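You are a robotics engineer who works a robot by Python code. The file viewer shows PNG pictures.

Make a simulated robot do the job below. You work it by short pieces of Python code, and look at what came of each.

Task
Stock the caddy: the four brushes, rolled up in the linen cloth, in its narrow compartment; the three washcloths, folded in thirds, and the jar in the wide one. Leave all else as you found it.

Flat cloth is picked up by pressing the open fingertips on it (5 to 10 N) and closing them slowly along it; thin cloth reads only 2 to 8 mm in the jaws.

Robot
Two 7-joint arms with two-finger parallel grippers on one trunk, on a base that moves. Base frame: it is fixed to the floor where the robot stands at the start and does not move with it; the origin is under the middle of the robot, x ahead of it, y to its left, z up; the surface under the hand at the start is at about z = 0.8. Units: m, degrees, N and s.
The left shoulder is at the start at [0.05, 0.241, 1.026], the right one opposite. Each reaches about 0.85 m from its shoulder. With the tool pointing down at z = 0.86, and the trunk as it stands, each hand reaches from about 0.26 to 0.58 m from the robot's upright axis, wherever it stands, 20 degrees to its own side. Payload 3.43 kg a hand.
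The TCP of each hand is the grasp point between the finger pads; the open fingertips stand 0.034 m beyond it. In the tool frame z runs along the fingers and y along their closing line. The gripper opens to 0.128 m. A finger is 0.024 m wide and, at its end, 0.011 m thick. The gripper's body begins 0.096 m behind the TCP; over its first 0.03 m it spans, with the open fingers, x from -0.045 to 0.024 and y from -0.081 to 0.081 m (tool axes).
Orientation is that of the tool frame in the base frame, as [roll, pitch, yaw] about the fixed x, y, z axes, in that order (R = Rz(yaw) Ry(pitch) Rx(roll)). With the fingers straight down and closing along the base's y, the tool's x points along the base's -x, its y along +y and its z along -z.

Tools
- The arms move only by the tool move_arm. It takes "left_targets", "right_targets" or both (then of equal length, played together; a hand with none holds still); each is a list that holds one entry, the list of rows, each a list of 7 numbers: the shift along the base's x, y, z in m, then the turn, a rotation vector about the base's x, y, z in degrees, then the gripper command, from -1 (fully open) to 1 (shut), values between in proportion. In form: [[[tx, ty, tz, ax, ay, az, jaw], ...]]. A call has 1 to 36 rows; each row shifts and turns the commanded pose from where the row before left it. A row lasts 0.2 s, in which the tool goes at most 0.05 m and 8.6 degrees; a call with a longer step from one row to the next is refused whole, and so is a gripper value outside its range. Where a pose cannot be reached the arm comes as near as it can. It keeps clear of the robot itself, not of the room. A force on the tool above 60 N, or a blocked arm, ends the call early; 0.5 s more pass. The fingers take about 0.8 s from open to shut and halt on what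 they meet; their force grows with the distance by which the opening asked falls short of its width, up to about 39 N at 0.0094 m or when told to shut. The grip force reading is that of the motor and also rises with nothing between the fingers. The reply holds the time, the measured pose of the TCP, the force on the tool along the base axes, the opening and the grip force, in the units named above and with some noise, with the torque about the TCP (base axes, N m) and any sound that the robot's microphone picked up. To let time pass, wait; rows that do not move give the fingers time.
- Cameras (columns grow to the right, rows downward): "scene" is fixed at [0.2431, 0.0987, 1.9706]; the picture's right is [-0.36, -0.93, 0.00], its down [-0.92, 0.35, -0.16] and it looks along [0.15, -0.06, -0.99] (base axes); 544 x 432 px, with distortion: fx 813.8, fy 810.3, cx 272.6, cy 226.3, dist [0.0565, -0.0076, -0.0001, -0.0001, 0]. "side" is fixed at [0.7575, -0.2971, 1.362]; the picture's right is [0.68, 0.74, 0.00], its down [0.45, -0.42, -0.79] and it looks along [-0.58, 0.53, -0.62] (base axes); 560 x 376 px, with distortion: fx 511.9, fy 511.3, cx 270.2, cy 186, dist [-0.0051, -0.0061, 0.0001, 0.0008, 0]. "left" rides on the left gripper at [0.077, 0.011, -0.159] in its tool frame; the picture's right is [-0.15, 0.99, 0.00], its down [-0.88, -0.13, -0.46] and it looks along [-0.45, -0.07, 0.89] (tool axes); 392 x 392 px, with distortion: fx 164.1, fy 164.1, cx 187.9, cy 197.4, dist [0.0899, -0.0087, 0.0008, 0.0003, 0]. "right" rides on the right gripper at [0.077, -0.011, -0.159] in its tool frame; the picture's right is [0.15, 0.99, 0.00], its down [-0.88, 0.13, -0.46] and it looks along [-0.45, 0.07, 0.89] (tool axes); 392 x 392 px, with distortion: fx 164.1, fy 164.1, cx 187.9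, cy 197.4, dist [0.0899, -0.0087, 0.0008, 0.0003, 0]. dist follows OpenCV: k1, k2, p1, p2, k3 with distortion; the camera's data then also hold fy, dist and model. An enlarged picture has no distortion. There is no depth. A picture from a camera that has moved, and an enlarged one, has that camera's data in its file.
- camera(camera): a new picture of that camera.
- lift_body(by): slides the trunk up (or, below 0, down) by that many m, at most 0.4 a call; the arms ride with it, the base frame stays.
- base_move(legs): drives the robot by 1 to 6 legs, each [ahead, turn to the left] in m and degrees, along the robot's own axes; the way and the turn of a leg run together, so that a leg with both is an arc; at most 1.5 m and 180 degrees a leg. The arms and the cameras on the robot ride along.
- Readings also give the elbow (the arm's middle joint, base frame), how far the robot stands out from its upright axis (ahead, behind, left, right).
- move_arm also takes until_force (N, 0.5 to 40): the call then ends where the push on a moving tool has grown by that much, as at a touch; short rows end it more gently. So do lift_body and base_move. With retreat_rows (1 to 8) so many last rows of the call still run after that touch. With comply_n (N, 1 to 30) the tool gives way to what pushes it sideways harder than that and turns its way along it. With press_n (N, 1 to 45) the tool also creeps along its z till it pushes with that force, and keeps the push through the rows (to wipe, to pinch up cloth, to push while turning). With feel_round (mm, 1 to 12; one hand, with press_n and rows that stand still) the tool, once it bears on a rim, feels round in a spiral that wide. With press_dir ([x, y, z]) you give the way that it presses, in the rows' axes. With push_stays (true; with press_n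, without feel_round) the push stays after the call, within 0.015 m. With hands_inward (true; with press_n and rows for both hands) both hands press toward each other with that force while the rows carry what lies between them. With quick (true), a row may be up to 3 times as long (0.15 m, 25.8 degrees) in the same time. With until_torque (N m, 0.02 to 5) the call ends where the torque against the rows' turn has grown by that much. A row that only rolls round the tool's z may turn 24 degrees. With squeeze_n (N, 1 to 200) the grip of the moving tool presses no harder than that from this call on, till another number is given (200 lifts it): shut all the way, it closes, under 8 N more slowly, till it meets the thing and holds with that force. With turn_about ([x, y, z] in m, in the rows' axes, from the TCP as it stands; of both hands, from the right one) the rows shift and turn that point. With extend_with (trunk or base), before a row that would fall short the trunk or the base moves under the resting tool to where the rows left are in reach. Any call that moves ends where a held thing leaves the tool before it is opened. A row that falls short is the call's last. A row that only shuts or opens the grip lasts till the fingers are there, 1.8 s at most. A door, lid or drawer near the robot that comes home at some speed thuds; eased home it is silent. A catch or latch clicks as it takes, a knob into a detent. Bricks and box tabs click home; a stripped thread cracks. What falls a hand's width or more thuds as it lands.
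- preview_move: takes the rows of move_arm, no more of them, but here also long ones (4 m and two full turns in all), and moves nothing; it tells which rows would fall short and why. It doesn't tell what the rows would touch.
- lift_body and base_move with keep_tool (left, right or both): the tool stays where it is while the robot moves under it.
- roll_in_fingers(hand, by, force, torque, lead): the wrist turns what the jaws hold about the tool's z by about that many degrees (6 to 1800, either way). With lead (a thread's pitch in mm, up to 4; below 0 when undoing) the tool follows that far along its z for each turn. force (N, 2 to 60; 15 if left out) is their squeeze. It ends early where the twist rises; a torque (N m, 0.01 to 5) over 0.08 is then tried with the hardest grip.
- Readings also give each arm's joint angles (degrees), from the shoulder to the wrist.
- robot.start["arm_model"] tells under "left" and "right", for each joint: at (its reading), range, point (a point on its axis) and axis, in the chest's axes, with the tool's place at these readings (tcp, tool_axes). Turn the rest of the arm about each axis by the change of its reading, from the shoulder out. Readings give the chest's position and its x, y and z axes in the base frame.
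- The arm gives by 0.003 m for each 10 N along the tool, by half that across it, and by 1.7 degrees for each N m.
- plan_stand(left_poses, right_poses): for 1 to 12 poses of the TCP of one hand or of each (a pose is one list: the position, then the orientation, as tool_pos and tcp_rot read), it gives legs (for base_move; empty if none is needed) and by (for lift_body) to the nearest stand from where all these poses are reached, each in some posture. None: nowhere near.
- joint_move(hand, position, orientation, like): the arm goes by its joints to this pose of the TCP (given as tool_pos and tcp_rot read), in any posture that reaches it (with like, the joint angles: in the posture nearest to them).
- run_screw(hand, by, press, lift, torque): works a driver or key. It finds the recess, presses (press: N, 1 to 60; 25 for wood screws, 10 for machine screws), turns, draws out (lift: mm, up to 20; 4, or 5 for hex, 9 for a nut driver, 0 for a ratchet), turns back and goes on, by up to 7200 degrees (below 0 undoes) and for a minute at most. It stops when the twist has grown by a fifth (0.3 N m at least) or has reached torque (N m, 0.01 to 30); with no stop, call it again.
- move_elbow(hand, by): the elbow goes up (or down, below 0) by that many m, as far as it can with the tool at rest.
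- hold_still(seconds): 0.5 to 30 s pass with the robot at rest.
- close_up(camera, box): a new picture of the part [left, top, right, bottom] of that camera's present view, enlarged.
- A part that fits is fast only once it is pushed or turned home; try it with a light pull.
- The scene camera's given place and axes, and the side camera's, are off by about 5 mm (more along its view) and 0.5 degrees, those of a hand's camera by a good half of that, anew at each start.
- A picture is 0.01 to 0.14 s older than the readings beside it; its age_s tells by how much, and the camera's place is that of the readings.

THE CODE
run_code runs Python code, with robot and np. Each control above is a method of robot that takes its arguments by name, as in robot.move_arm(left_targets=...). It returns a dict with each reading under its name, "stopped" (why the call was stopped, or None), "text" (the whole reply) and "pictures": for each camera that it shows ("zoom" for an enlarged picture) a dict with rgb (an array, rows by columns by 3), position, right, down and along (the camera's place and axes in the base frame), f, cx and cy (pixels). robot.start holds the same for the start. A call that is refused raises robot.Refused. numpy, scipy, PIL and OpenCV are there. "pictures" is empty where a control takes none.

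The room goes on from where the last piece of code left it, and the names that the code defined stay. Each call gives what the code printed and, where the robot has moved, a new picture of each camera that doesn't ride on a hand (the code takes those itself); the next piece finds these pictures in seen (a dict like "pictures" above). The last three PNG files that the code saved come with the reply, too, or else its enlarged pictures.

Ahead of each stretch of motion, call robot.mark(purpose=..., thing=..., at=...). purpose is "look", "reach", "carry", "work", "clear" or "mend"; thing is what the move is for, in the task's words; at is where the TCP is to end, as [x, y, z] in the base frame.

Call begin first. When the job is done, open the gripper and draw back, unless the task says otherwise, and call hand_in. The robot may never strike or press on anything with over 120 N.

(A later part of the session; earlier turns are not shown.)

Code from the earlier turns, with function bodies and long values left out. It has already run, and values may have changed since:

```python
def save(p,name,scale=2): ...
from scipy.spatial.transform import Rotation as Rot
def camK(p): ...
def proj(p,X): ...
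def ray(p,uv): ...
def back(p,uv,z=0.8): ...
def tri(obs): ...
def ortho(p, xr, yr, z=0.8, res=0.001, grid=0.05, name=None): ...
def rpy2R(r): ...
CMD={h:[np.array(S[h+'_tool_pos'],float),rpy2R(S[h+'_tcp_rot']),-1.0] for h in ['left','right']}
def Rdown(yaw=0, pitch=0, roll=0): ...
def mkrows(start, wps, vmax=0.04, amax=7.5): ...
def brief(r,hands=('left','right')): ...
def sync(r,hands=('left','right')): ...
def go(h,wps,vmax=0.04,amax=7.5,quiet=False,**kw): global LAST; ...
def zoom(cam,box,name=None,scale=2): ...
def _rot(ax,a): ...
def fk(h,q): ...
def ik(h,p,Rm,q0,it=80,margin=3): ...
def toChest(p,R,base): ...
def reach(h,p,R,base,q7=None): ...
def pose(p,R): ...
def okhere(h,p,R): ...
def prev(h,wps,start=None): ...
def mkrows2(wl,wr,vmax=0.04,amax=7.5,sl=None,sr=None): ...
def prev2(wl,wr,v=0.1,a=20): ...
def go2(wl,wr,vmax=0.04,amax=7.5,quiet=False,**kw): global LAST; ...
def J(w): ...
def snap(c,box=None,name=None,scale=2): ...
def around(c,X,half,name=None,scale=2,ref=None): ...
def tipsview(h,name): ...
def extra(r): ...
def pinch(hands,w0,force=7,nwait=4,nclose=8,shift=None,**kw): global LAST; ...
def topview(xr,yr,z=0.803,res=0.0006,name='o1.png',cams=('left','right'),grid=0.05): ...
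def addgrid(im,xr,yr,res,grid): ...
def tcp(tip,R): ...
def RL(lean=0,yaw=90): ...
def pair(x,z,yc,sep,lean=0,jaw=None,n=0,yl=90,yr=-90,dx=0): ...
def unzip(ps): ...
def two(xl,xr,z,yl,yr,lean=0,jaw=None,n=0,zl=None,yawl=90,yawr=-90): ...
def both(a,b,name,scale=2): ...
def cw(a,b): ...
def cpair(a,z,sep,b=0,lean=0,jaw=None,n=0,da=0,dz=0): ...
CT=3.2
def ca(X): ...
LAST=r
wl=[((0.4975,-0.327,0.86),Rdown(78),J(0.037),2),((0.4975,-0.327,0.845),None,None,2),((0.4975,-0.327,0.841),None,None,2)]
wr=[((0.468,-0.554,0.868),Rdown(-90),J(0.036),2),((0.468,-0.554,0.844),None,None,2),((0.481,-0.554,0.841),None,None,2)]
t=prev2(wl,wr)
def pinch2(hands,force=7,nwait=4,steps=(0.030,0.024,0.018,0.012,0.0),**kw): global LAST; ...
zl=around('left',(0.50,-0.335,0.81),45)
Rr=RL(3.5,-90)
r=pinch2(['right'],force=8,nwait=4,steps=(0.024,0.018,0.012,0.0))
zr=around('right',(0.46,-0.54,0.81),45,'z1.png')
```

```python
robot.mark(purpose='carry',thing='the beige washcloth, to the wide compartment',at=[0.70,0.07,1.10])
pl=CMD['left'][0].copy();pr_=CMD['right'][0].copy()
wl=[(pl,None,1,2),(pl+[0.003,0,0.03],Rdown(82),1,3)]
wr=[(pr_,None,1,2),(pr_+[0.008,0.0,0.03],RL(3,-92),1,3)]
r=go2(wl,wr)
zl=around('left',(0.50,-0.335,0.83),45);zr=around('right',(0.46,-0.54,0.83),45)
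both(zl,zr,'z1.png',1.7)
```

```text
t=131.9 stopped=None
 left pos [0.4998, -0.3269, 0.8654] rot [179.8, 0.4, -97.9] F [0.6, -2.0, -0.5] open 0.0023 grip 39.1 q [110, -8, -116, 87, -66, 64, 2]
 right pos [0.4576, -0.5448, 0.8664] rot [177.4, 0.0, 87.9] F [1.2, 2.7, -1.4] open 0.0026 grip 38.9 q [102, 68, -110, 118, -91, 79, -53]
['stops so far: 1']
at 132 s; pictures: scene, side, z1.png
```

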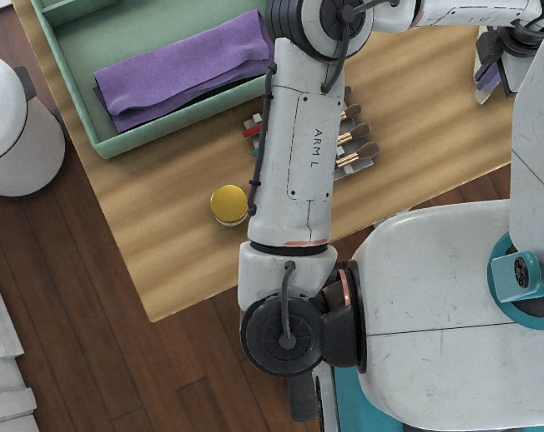

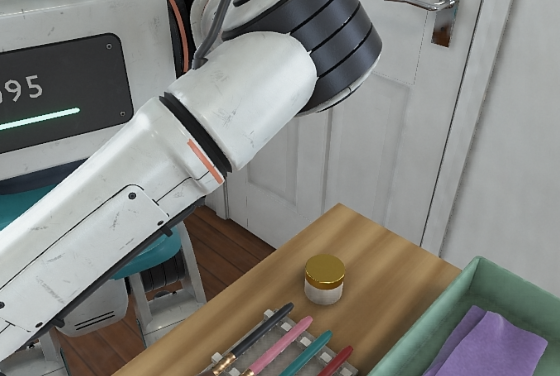

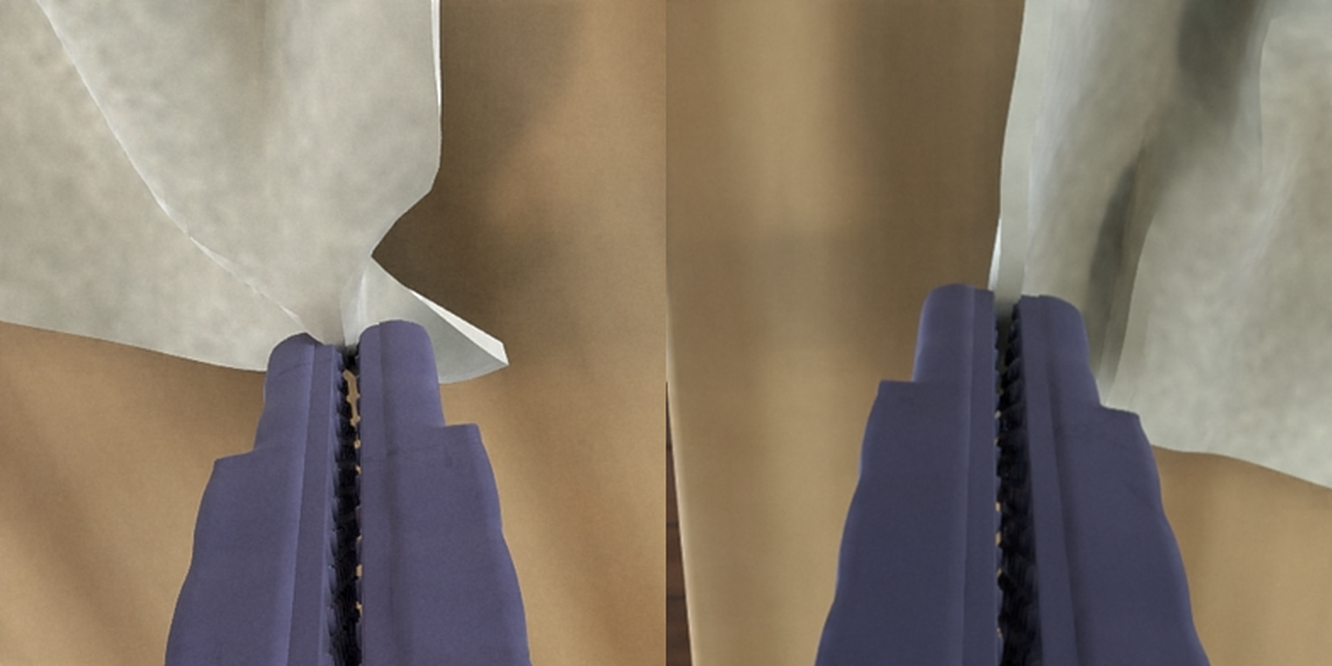

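```python
def gpair(x,y,z,ang,sep,lean=0,jaw=None,n=0,dz=0,dyl=0,dyr=0):
    Rz=Rot.from_euler('z',ang,degrees=True)
    Rl=Rz*RL(lean,90+dyl);Rr=Rz*RL(lean,-90+dyr)
    d=Rz.apply([0,sep/2,0]);c=np.array([x,y,z])
    return (tcp(c+d+[0,0,dz/2],Rl),Rl,jaw,n),(tcp(c-d-[0,0,dz/2],Rr),Rr,jaw,n)
sep=0.221
ps=[gpair(0.50,-0.425,0.90,-10,sep,2,n=3,dz=-0.01),gpair(0.54,-0.40,1.01,-12,sep,5,n=4,dz=-0.018),gpair(0.58,-0.35,1.125,-15,sep,10,n=4,dz=-0.018)]
t=prev2(*unzip(ps));print(t)
if 'every row' in t:
    r=go2(*unzip(ps))
    both(snap('left'),snap('right'),'z3.png',2)
```

```text
every row is in reach
t=134.7 stopped=None
 left pos [0.6032, -0.2412, 1.1466] rot [-170.3, 0.5, -104.8] F [-0.7, -1.3, -1.1] open 0.0023 grip 38.6 q [132, 12, -102, 78, -58, 93, -26]
 right pos [0.5456, -0.4566, 1.1644] rot [170.6, 0.3, 74.7] F [-0.7, 2.6, 0.6] open 0.0026 grip 38.6 q [128, 38, -93, 89, -68, 105, -37]
['stops so far: 1']
at 135 s; pictures: scene, side, z3.png
```

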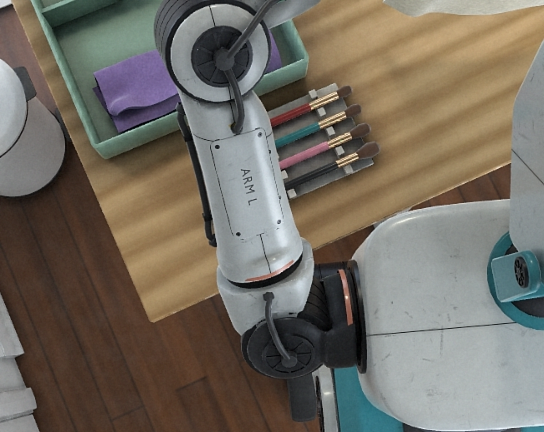

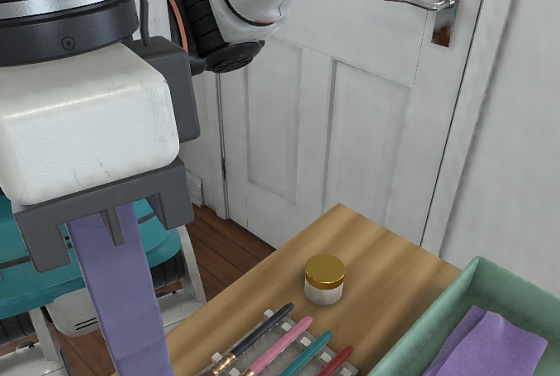

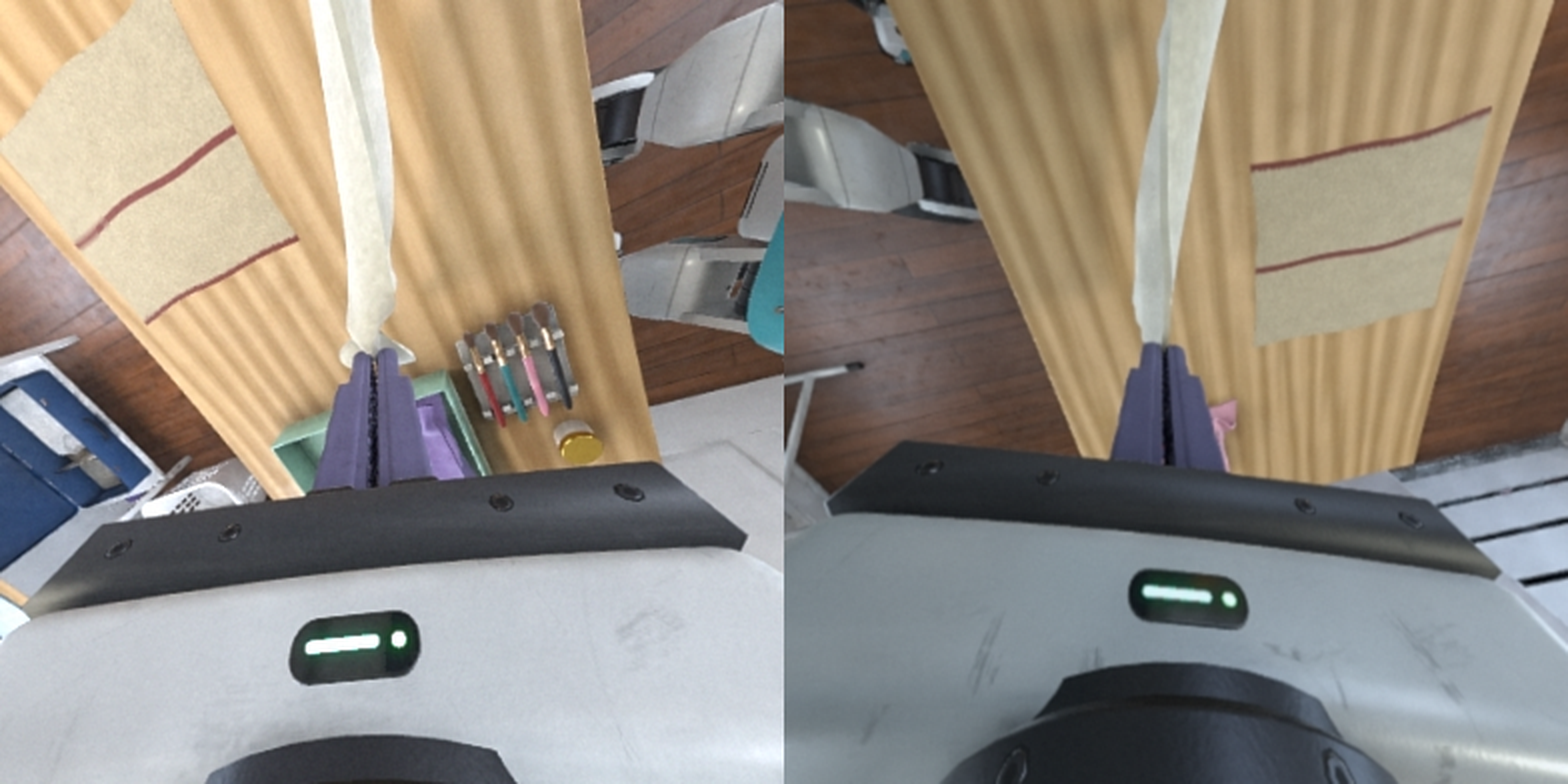

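```python
r=robot.base_move(legs=[[0,27.5]]);sync(r);LAST=r;extra(r);print(r['robot x, y, heading'],r['left_opening'],r['right_opening'])
DZ=-0.018
ps=[cpair(0.098,1.125,sep,-0.01,15,n=7,dz=DZ),cpair(0.108,1.092,sep,-0.003,14,n=3,dz=DZ)]
t=prev2(*unzip(ps));print(t)
if 'every row' in t:
    r=go2(*unzip(ps))
    zs=zoom('scene',[50,0,290,160],'z1.png',2)
    zl=around('left',(0.70,0.19,0.83),45);zr=around('right',(0.71,-0.04,0.83),45)
    both(zl,zr,'z2.png',2)
```

```text
[0.1551, -0.1407, 11.7] 0.0023 0.0026
every row is in reach
t=141.4 stopped=None
 left pos [0.6979, 0.1851, 1.1159] rot [-166.1, -0.1, -86.7] F [0.4, -0.9, -0.8] open 0.0023 grip 38.5 q [122, 28, -106, 63, -70, 90, -65]
 right pos [0.7096, -0.0358, 1.1334] rot [165.9, -0.1, 93.4] F [-0.5, 1.4, -0.5] open 0.0026 grip 39.1 q [120, -1, -96, 50, -76, 97, -32]
['stops so far: 1']
at 142 s; pictures: scene, side, z1.png, z2.png
```

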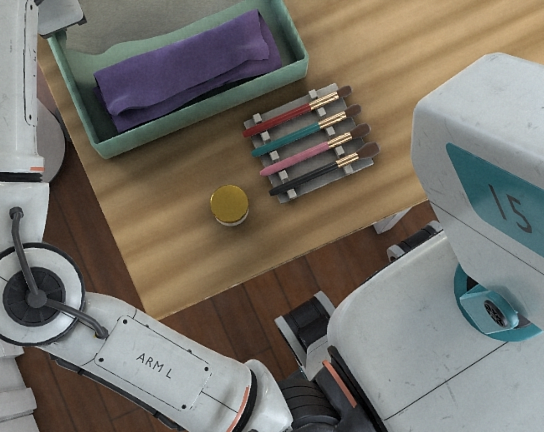

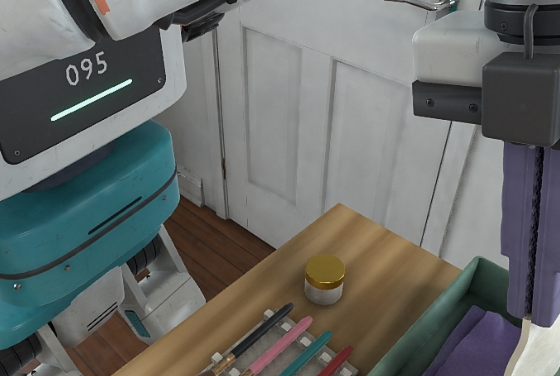

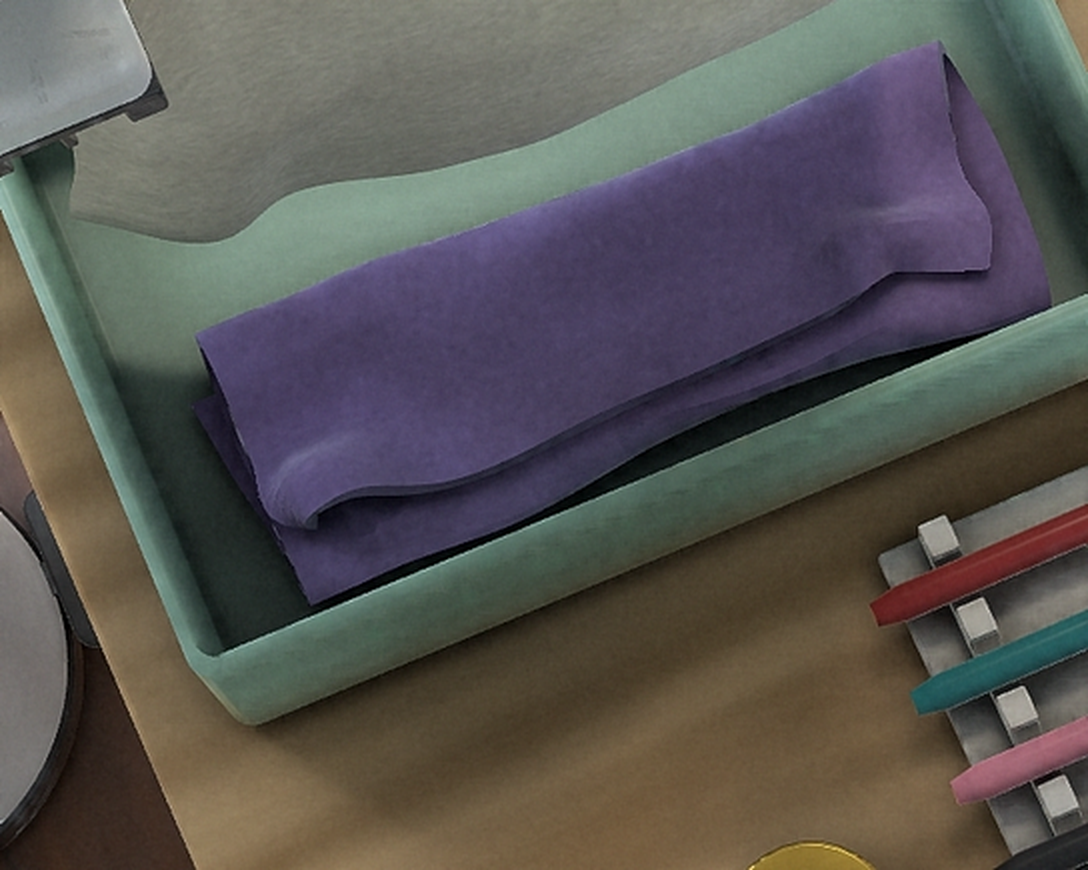

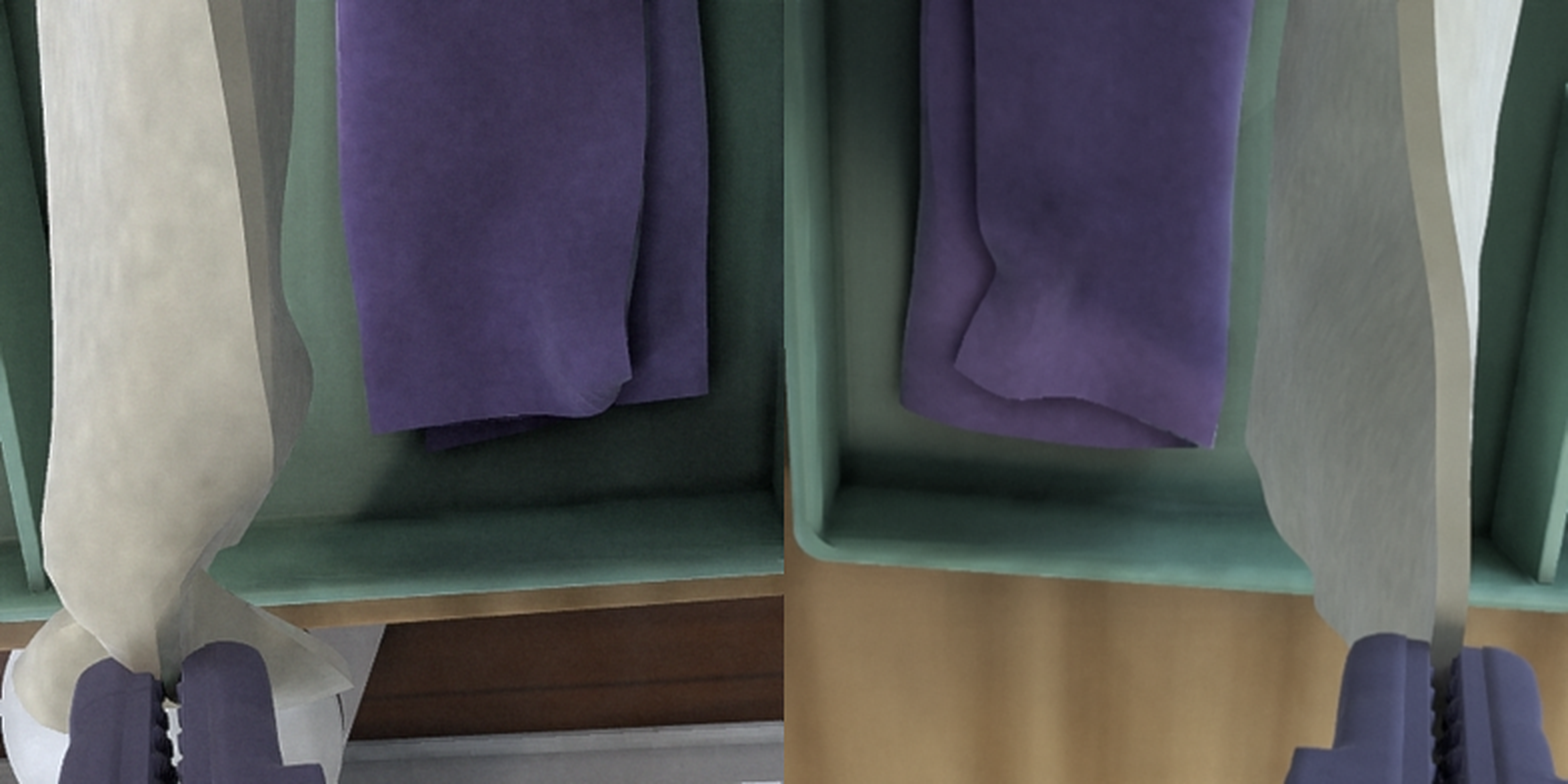

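```python
def sc(p): return {**p,'position':np.array(p['position'])+[-0.007,0.008,0]}
for a,b in [((205,243),(313,378)),((295,192),(282,280)),((70,215),(237,545)),((197,335),(373,432)),((312,604),(708,394))]:
    X,e=tri([(sc(zs),np.array(a)/2),(zl,np.array(b)/2)]);print(ca(X),np.round(e,4))
X,e=tri([(sc(zs),np.array((940,42))/2),(zr,np.array((1214-784,446))/2)]);print('purple right',ca(X),e)
for z in (0.84,0.86,0.88): print(z,ca(back(sc(zs),np.array([(70,215),(205,243),(295,192),(550,140),(820,5)])/2,z)).tolist(),ca(back(zr,[((1247-784)/2,435/2),((1283-784)/2,5/2)],z)).tolist())
```

```text
[[0.1256 0.1069 0.8584]] [0.0049 0.0049]
[[0.1286 0.0772 0.8644]] [0.0018 0.0018]
[[0.1489 0.1453 0.8682]] [0.0007 0.0007]
[[0.1128 0.1259 0.8289]] [0.0012 0.0012]
[[0.0182 0.1265 0.8203]] [0.0015 0.0015]
purple right [[ 0.1127 -0.1351  0.8143]] [0.0010535525338829113, 0.0010535525338829254]
0.84 [[0.1626, 0.1481, 0.84], [0.1362, 0.1123, 0.84], [0.1402, 0.0795, 0.84], [0.1228, -0.002, 0.84], [0.1293, -0.0996, 0.84]] [[0.119, -0.1265, 0.84], [0.118, -0.0137, 0.84]]
0.86 [[0.1533, 0.1465, 0.86], [0.1273, 0.1113, 0.86], [0.1313, 0.079, 0.86], [0.1142, -0.0009, 0.86], [0.1205, -0.0968, 0.86]] [[0.1159, -0.1225, 0.86], [0.1149, -0.0148, 0.86]]
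0.88 [[0.144, 0.1449, 0.88], [0.1185, 0.1103, 0.88], [0.1224, 0.0786, 0.88], [0.1056, 0.0001, 0.88], [0.1118, -0.0941, 0.88]] [[0.1128, -0.1185, 0.88], [0.1118, -0.0158, 0.88]]
at 142 s; pictures: none, as the robot has not moved
```

```python
robot.mark(purpose='work',thing='the beige washcloth, folded in thirds into the caddy',at=[*cw(0.04,0),0.88])
DZ=-0.024;B=-0.014
ps=[cpair(0.094,1.066,sep,B,13,n=3,dz=DZ,da=-0.014),cpair(0.075,1.045,sep,B,12,n=2,dz=DZ,da=-0.012),cpair(0.038,1.003,sep,B,9,n=3,dz=DZ,da=-0.006),cpair(0.016,0.964,sep,B,5,n=3,dz=DZ)]
r=go2(*unzip(ps))
zs=zoom('scene',[50,0,290,160],'z1.png',2)
topview((0.56,0.80),(-0.14,0.28),z=0.827,res=0.0007)
```

```text
t=145.0 stopped=None
 left pos [0.6117, 0.1694, 0.9857] rot [-174.9, 0.0, -86.6] F [1.1, -0.9, -1.4] open 0.0023 grip 40.0 q [117, 40, -112, 92, -73, 82, -50]
 right pos [0.6238, -0.0517, 1.0092] rot [174.9, 0.2, 93.1] F [0.2, 0.7, 1.2] open 0.0026 grip 38.3 q [112, 10, -98, 81, -73, 88, -12]
['stops so far: 1']
at 146 s; pictures: scene, side, z1.png, o1.png
```

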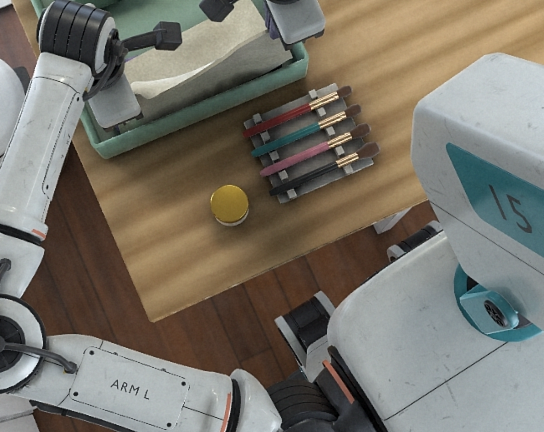

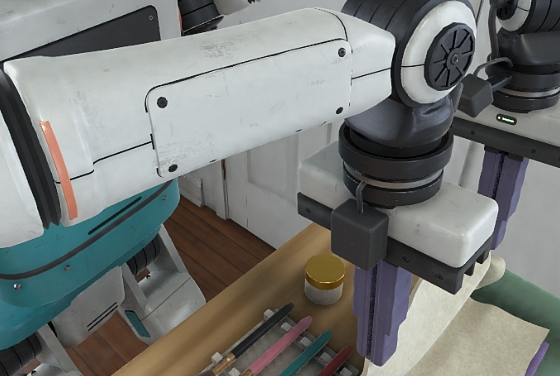

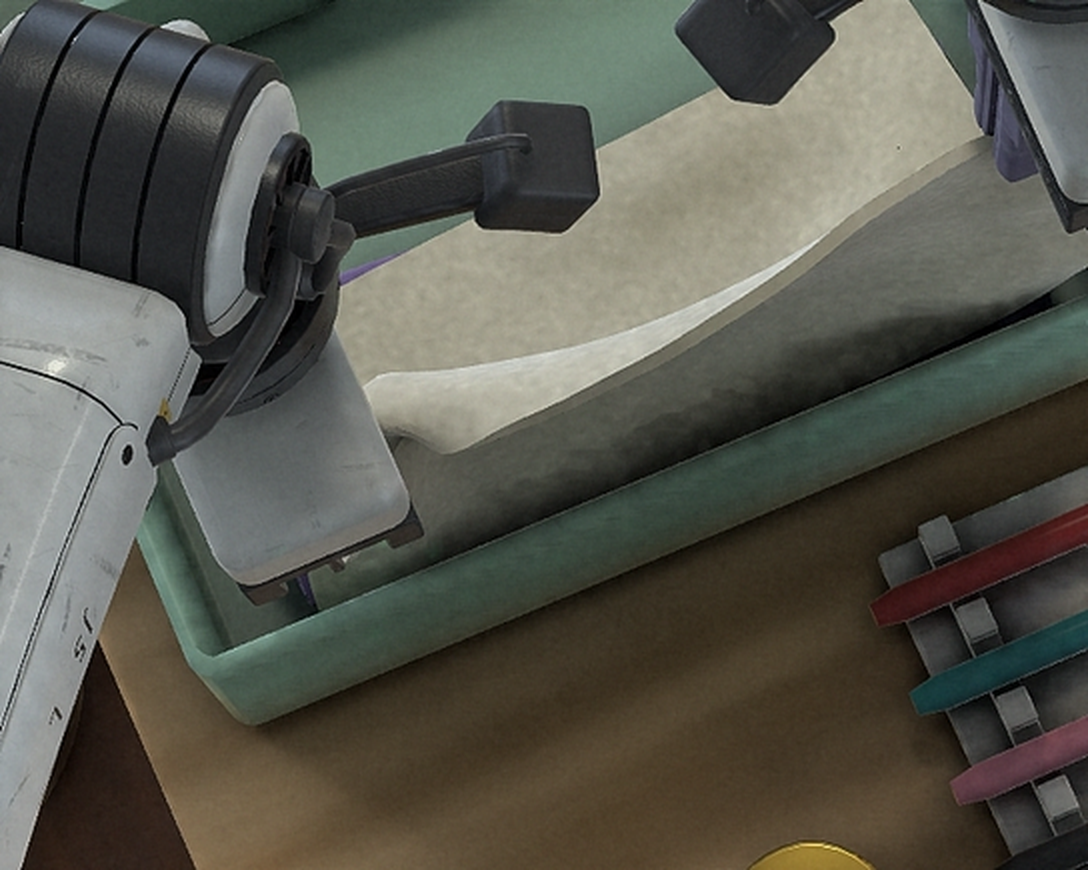

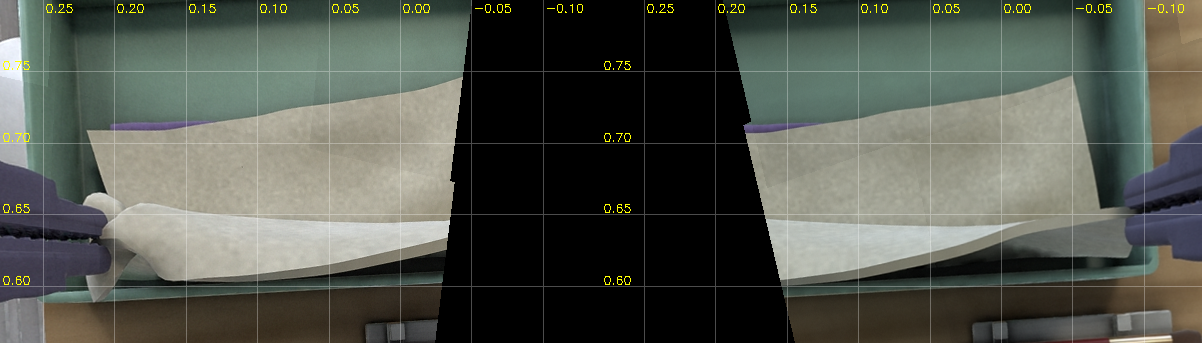

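```python
sep=0.217;B=-0.010
ps=[cpair(0.055,0.965,sep,B,6,n=2,dz=-0.036,da=-0.012),cpair(0.098,0.93,sep,B+0.003,8,n=3,dz=-0.042,da=-0.02),cpair(0.126,0.888,sep,B+0.006,9,n=3,dz=-0.042,da=-0.022)]
t=prev2(*unzip(ps));print(t)
r=go2(*unzip(ps))
zs=zoom('scene',[50,0,290,160],'z1.png',2)
topview((0.56,0.80),(-0.14,0.28),z=0.835,res=0.0007)
```

```text
every row is in reach
t=147.8 stopped=None
 left pos [0.7077, 0.182, 0.9009] rot [-171.0, 0.1, -86.5] F [0.4, -0.9, 0.0] open 0.0023 grip 39.0 q [104, 29, -114, 70, -77, 71, -60]
 right pos [0.742, -0.0328, 0.9425] rot [171.1, -0.1, 93.1] F [-0.8, -0.2, 2.4] open 0.0026 grip 39.3 q [101, 0, -103, 52, -81, 82, -31]
['stops so far: 1']
at 148 s; pictures: scene, side, z1.png, o1.png
```

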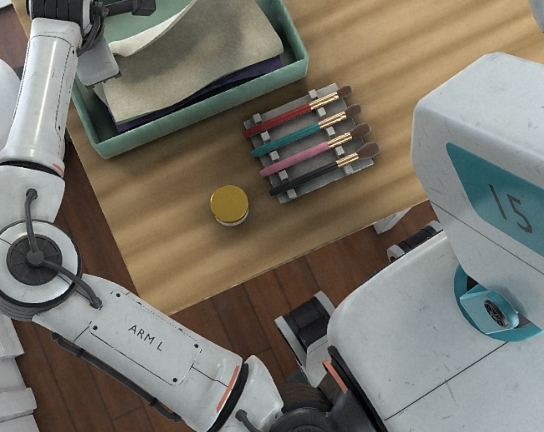

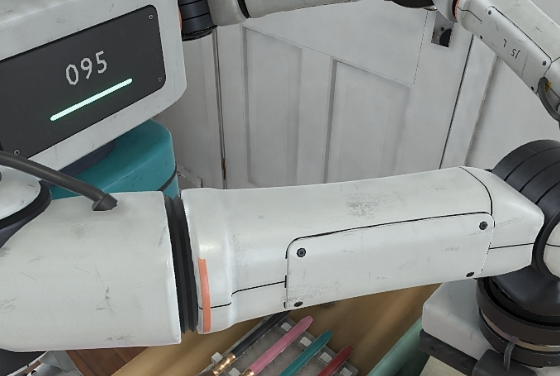

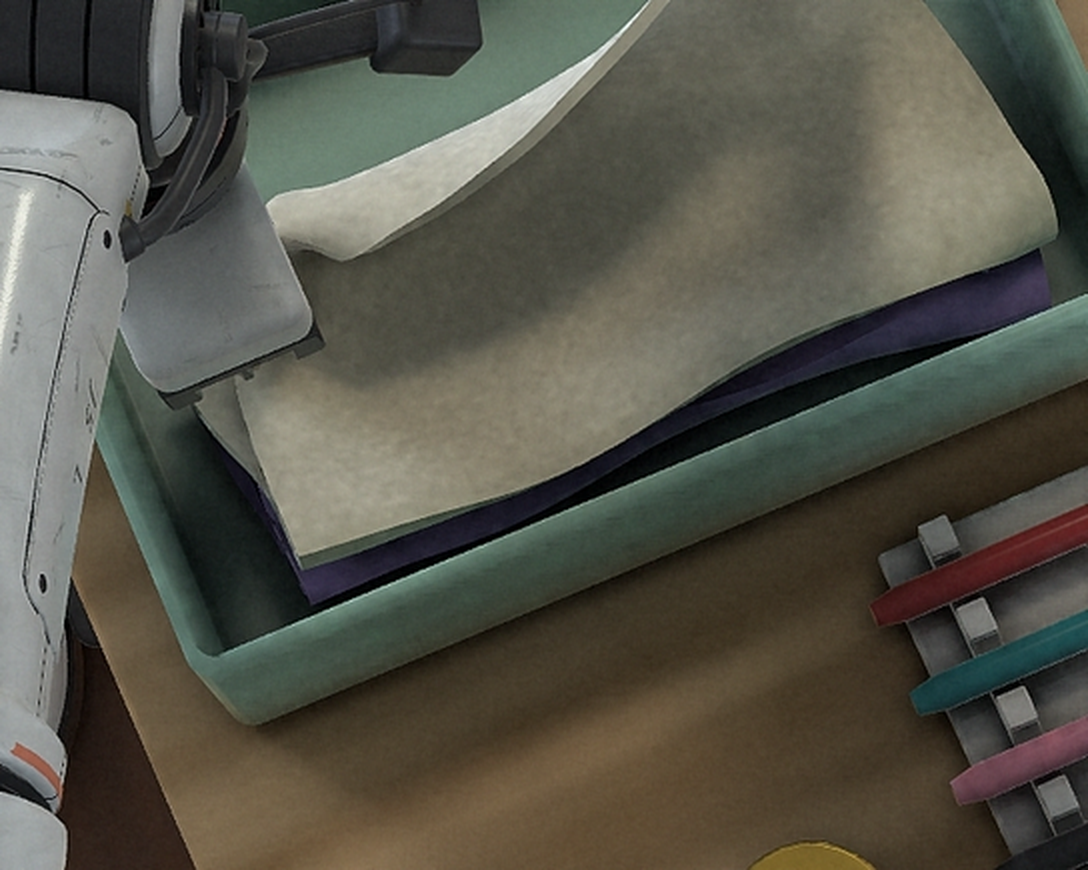

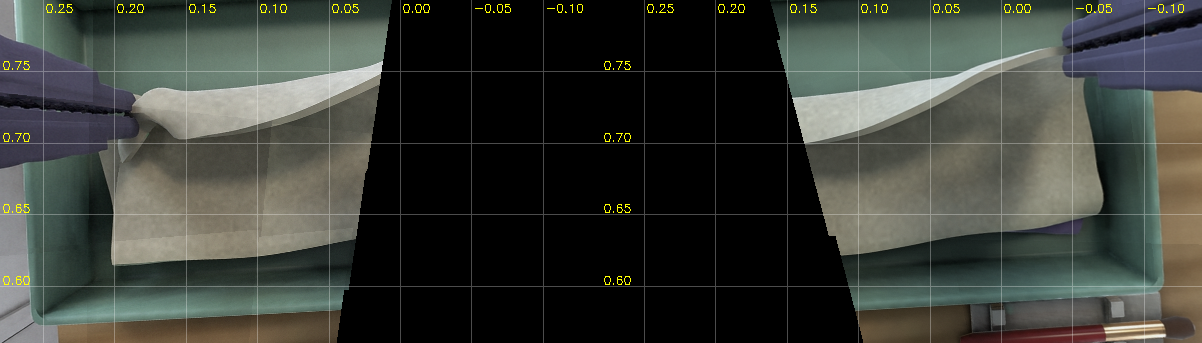

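```python
def cp2(al,zl,ar,zr,sep,b,lean=0,jaw=None,n=0,jl=None,jr=None,leanr=None):
    Rz=Rot.from_euler('z',CT,degrees=True)
    Rl=Rz*RL(lean,90);Rr=Rz*RL(lean if leanr is None else leanr,-90)
    return (tcp((*cw(al,b+sep/2),zl),Rl),Rl,jaw if jl is None else jl,n),(tcp((*cw(ar,b-sep/2),zr),Rr),Rr,jaw if jr is None else jr,n)
B=-0.004
ps=[cp2(0.124,0.876,0.146,0.917,sep,B,9,n=2),cp2(0.119,0.866,0.135,0.906,sep,B,6,n=2),cp2(0.094,0.864,0.096,0.892,sep,B-0.002,2,n=2,leanr=6),cp2(0.066,0.853,0.055,0.860,0.219,B-0.004,-3,n=3,leanr=5)]
t=prev2(*unzip(ps));print(t)
r=go2(*unzip(ps))
zs=zoom('scene',[50,0,290,160],'z1.png',2)
topview((0.56,0.80),(-0.14,0.28),z=0.845,res=0.0007)
```

```text
every row is in reach
t=150.3 stopped=None
 left pos [0.6663, 0.1773, 0.8877] rot [177.0, 0.0, -86.8] F [1.9, 0.4, 0.9] open 0.0023 grip 38.9 q [102, 27, -113, 67, -72, 81, -63]
 right pos [0.6629, -0.0424, 0.8938] rot [175.3, 0.0, 93.2] F [-1.0, 0.7, 0.4] open 0.0026 grip 38.5 q [101, 7, -106, 74, -80, 78, -16]
['stops so far: 1']
at 150 s; pictures: scene, side, z1.png, o1.png
```

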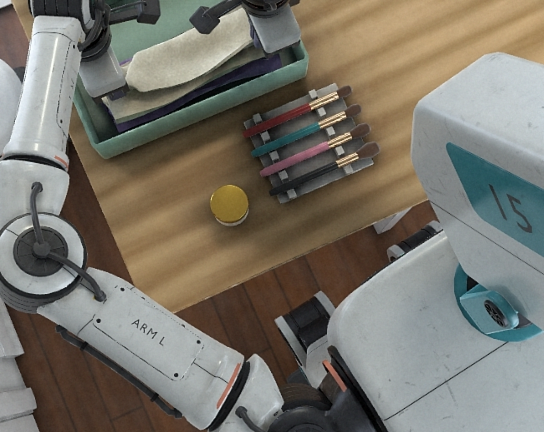

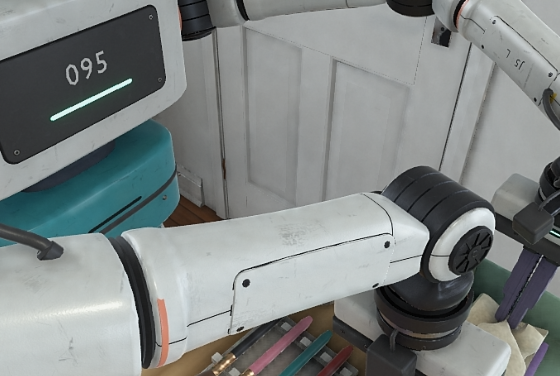

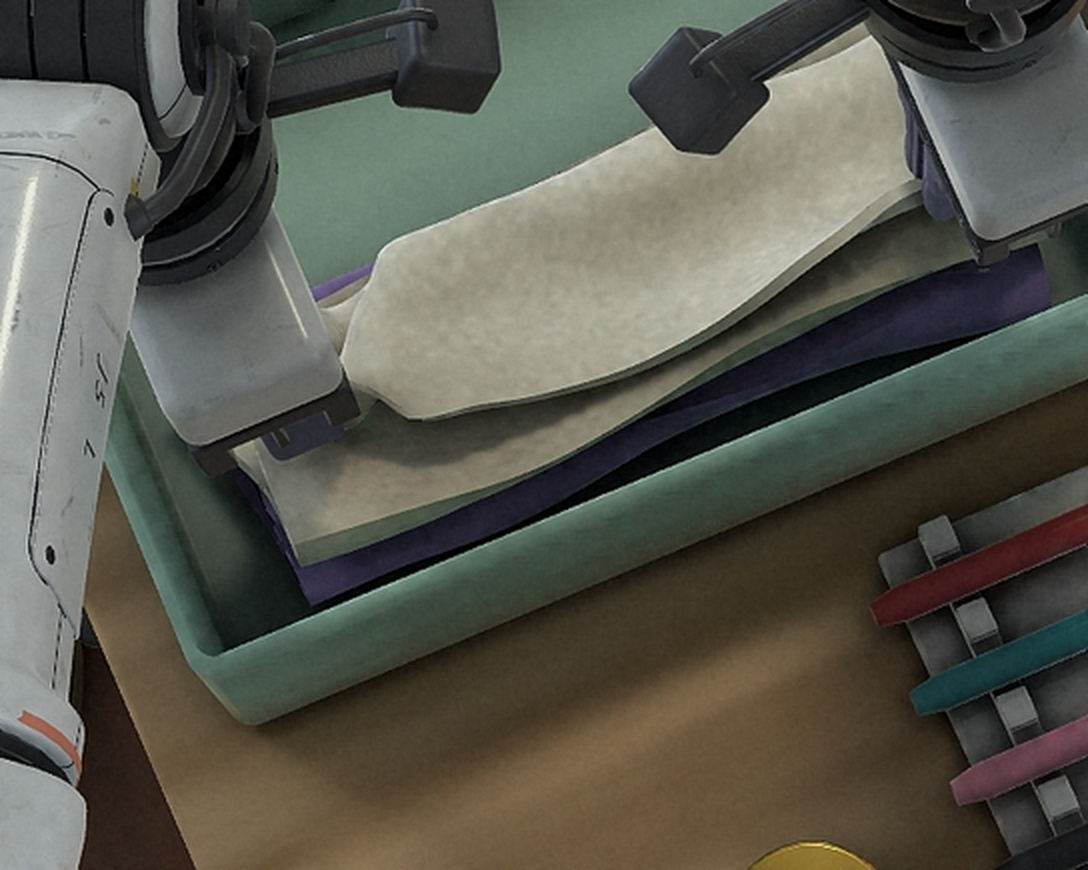

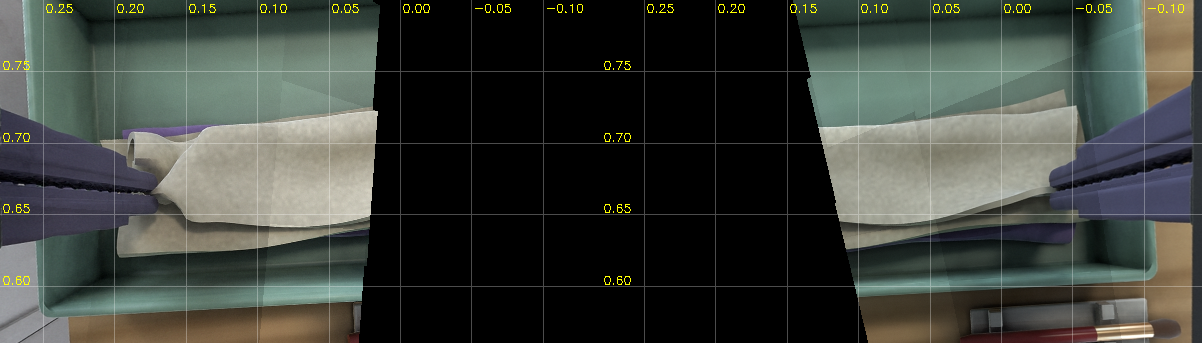

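```python
B=-0.007;sep=0.221
r=go2(*unzip([cp2(0.057,0.840,0.053,0.849,sep,B,0,n=2,leanr=5)]))
robot.mark(purpose='clear',thing='the beige washcloth',at=[*cw(0.05,0),0.96])
ps=[cp2(0.052,0.839,0.052,0.849,sep,B,0,n=2,leanr=5,jl=J(0.02),jr=J(0.018)),cp2(0.044,0.839,0.046,0.852,sep,B,0,n=2,leanr=5,jl=J(0.034),jr=J(0.018)),cp2(0.042,0.845,0.043,0.862,sep,B,0,n=1,leanr=4),cp2(0.045,0.93,0.045,0.93,0.229,B,0,n=3)]
r=go2(*unzip(ps))
zs=zoom('scene',[50,0,290,160],'z1.png',2)
topview((0.56,0.80),(-0.14,0.28),z=0.84,res=0.0007)
```

```text
t=151.3 stopped=None
 left pos [0.6559, 0.1786, 0.8746] rot [179.9, -0.2, -86.8] F [1.5, -0.6, 1.2] open 0.0023 grip 39.2 q [102, 31, -114, 75, -75, 76, -59]
 right pos [0.6607, -0.0431, 0.8831] rot [175.1, 0.0, 93.2] F [-1.6, -0.5, -0.4] open 0.0026 grip 39.0 q [100, 7, -106, 75, -81, 77, -15]
['stops so far: 1']
t=153.5 stopped=None
 left pos [0.6431, 0.1819, 0.9647] rot [-180.0, -0.2, -86.8] F [0.2, -1.4, 0.0] open 0.0345 grip 0.1 q [112, 34, -112, 78, -70, 85, -59]
 right pos [0.6553, -0.0471, 0.9638] rot [180.0, 0.0, 93.3] F [0.2, -0.2, -0.1] open 0.0175 grip 0.1 q [105, 7, -100, 70, -73, 88, -20]
['stops so far: 1']
at 154 s; pictures: scene, side, z1.png, o1.png
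```

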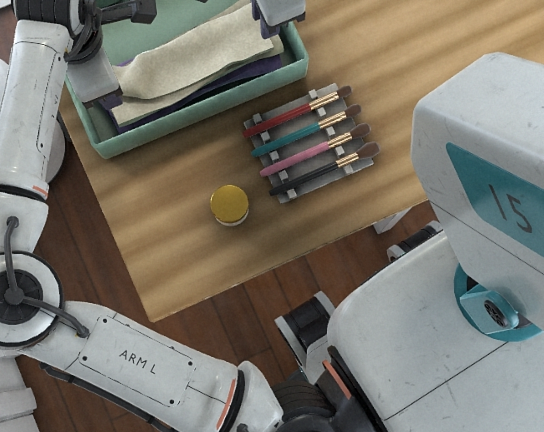

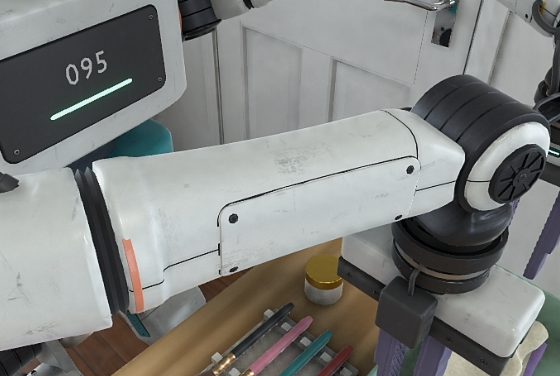

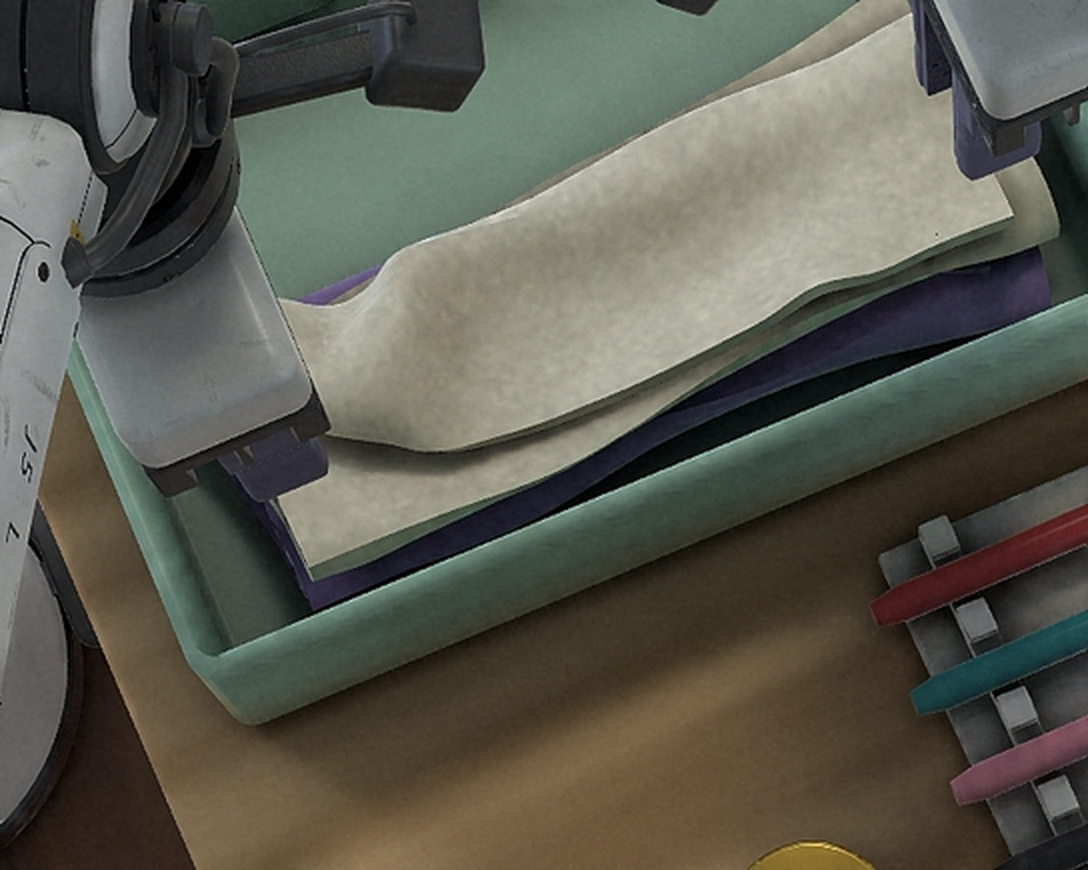

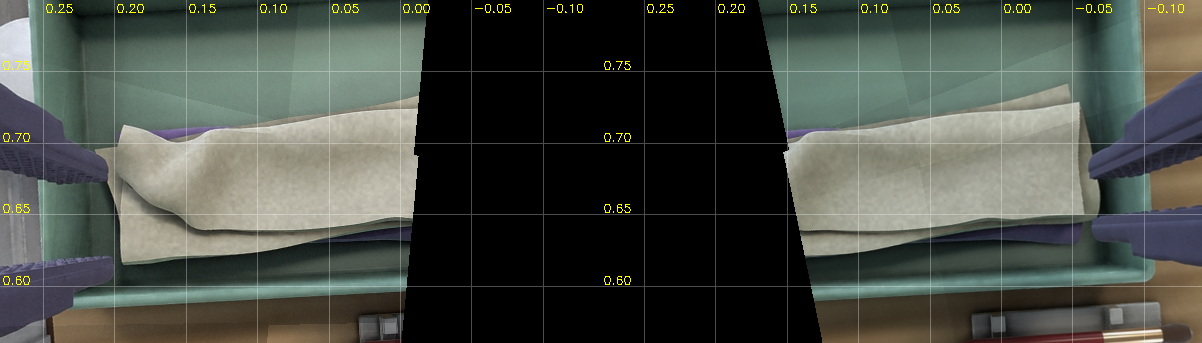

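```python
zl=around('left',(0.67,0.175,0.84),35,'z2.png')
zs=zoom('scene',[90,45,180,135],'z1.png',1.5)
zd=zoom('side',[480,290,560,376],'z3.png',1.5)
```

```text
at 154 s; pictures: z2.png, z1.png, z3.png
```

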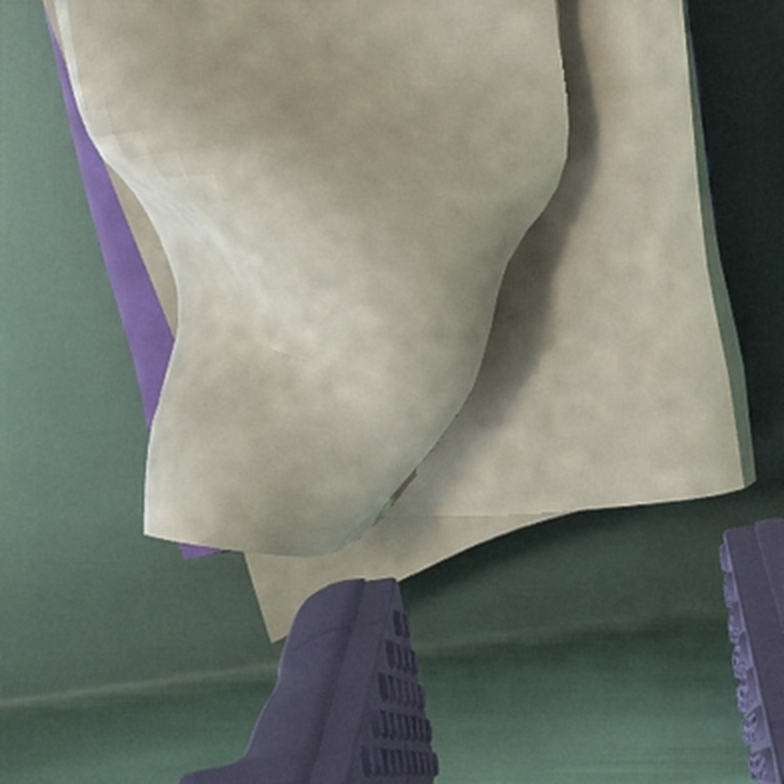

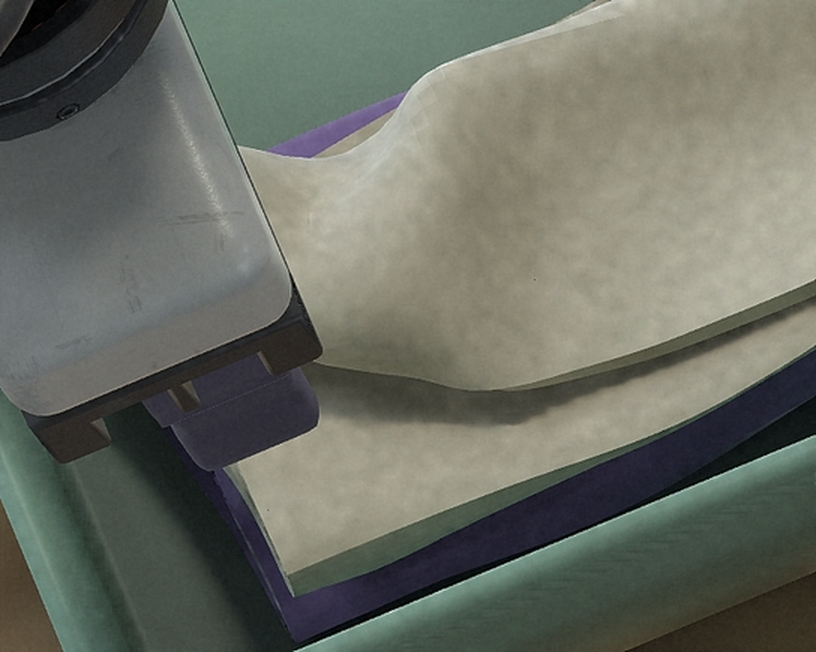

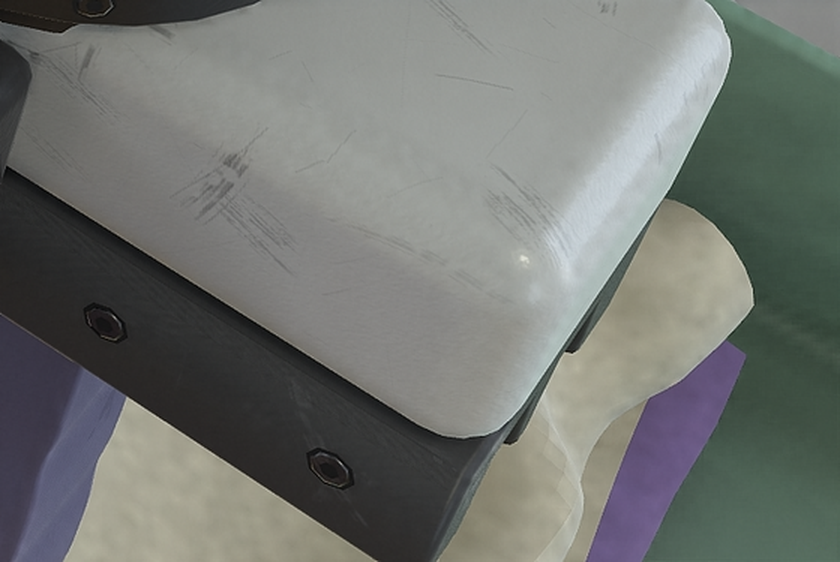

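```python
for nm,a,b in [('crease a end top',(287,574),(742,487)),('crease a end',(293,597),(756,484)),('top edge kink',(470,390),(563,180)),('crease b hump',(432,72),(105,163)),('crease b notch',(335,156),(179,300))]:
    X,e=tri([(sc(zs),np.array(a)/1.5),(zl,np.array(b)/2)]);print(nm,ca(X),np.round(e,4))
X,e=tri([(zd,np.array((752,303))/1.5),(zl,np.array((146,533))/2)]);print('crease b end',ca(X),e)
X,e=tri([(zd,np.array((745,355))/1.5),(zl,np.array((183,558))/2)]);print('purple crease b end',ca(X),e)
print(ca(back(zl,np.array([(563,180),(510,260),(470,390),(400,490),(350,545),(250,555)])/2,0.848)))
```

```text
crease a end top [[0.0207 0.1217 0.8472]] [0.0011 0.0011]
crease a end [[0.018  0.123  0.8416]] [0.0008 0.0008]
top edge kink [[0.0414 0.0737 0.845 ]] [0.0017 0.0017]
crease b hump [[0.1019 0.0578 0.8567]] [0.0014 0.0014]
crease b notch [[0.1014 0.0816 0.8371]] [0.0005 0.0005]
crease b end [[0.1127 0.1137 0.851 ]] [0.0007385457255300539, 0.0007385457255302178]
purple crease b end [[0.1152 0.1269 0.8242]] [0.0007225106959976778, 0.000722510695997542]
[[0.0407 0.0717 0.848 ]
 [0.05   0.0816 0.848 ]
 [0.059  0.0995 0.848 ]
 [0.0724 0.1132 0.848 ]
 [0.0818 0.1208 0.848 ]
 [0.0976 0.1201 0.848 ]]
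at 154 s; pictures: none, as the robot has not moved
```

```python
robot.mark(purpose='mend',thing='the beige washcloth, its tucked corner',at=[*cw(0.062,0.066),0.868])
def ctip(h,a,b,z,lean=0,yaw=None,off=0.0):
    # pose with a point of the fingertip plane (off: along the closing line, + = far side) at (a,b,z)
    R=Rot.from_euler('z',CT,degrees=True)*RL(lean,(90 if h=='left' else -90) if yaw is None else yaw)
    d=R.apply([0,1,0]);d=d if d[0]>0 else -d
    return tcp(np.array([*cw(a,b),z])-off*d,R),R
w=0.036
p1,R1=ctip('left',0.076,0.066,0.885,-12,off=w/2+0.011)
p2,R2=ctip('left',0.082,0.066,0.8285,-15,off=w/2+0.011)
pr_,Rr=ctip('right',0.045,-0.165,0.94,0)
wl=[(p1,R1,J(w),3),(p2,R2,None,4)];wr=[(pr_,Rr,J(0.1),3),(pr_,Rr,None,4)]
t=prev2(wl,wr);print(t)
if 'every row' in t:
    r=go2(wl,wr)
    zl=around('left',(0.665,0.15,0.84),40,'z2.png')
    zs=zoom('scene',[90,40,190,140],'z1.png',1.5)
```

```text
every row is in reach
t=155.3 stopped=None
 left pos [0.6624, 0.1417, 0.8694] rot [165.3, 0.1, -86.7] F [1.7, 1.2, 3.2] open 0.0343 grip 0.0 q [96, 15, -113, 49, -66, 92, -68]
 right pos [0.6581, -0.0901, 0.9741] rot [179.7, -0.1, 93.3] F [-0.6, 2.9, 0.8] open 0.1005 grip 0.0 q [107, 15, -100, 78, -73, 88, -21]
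['stops so far: 1']
at 155 s; pictures: scene, side, z2.png, z1.png
```

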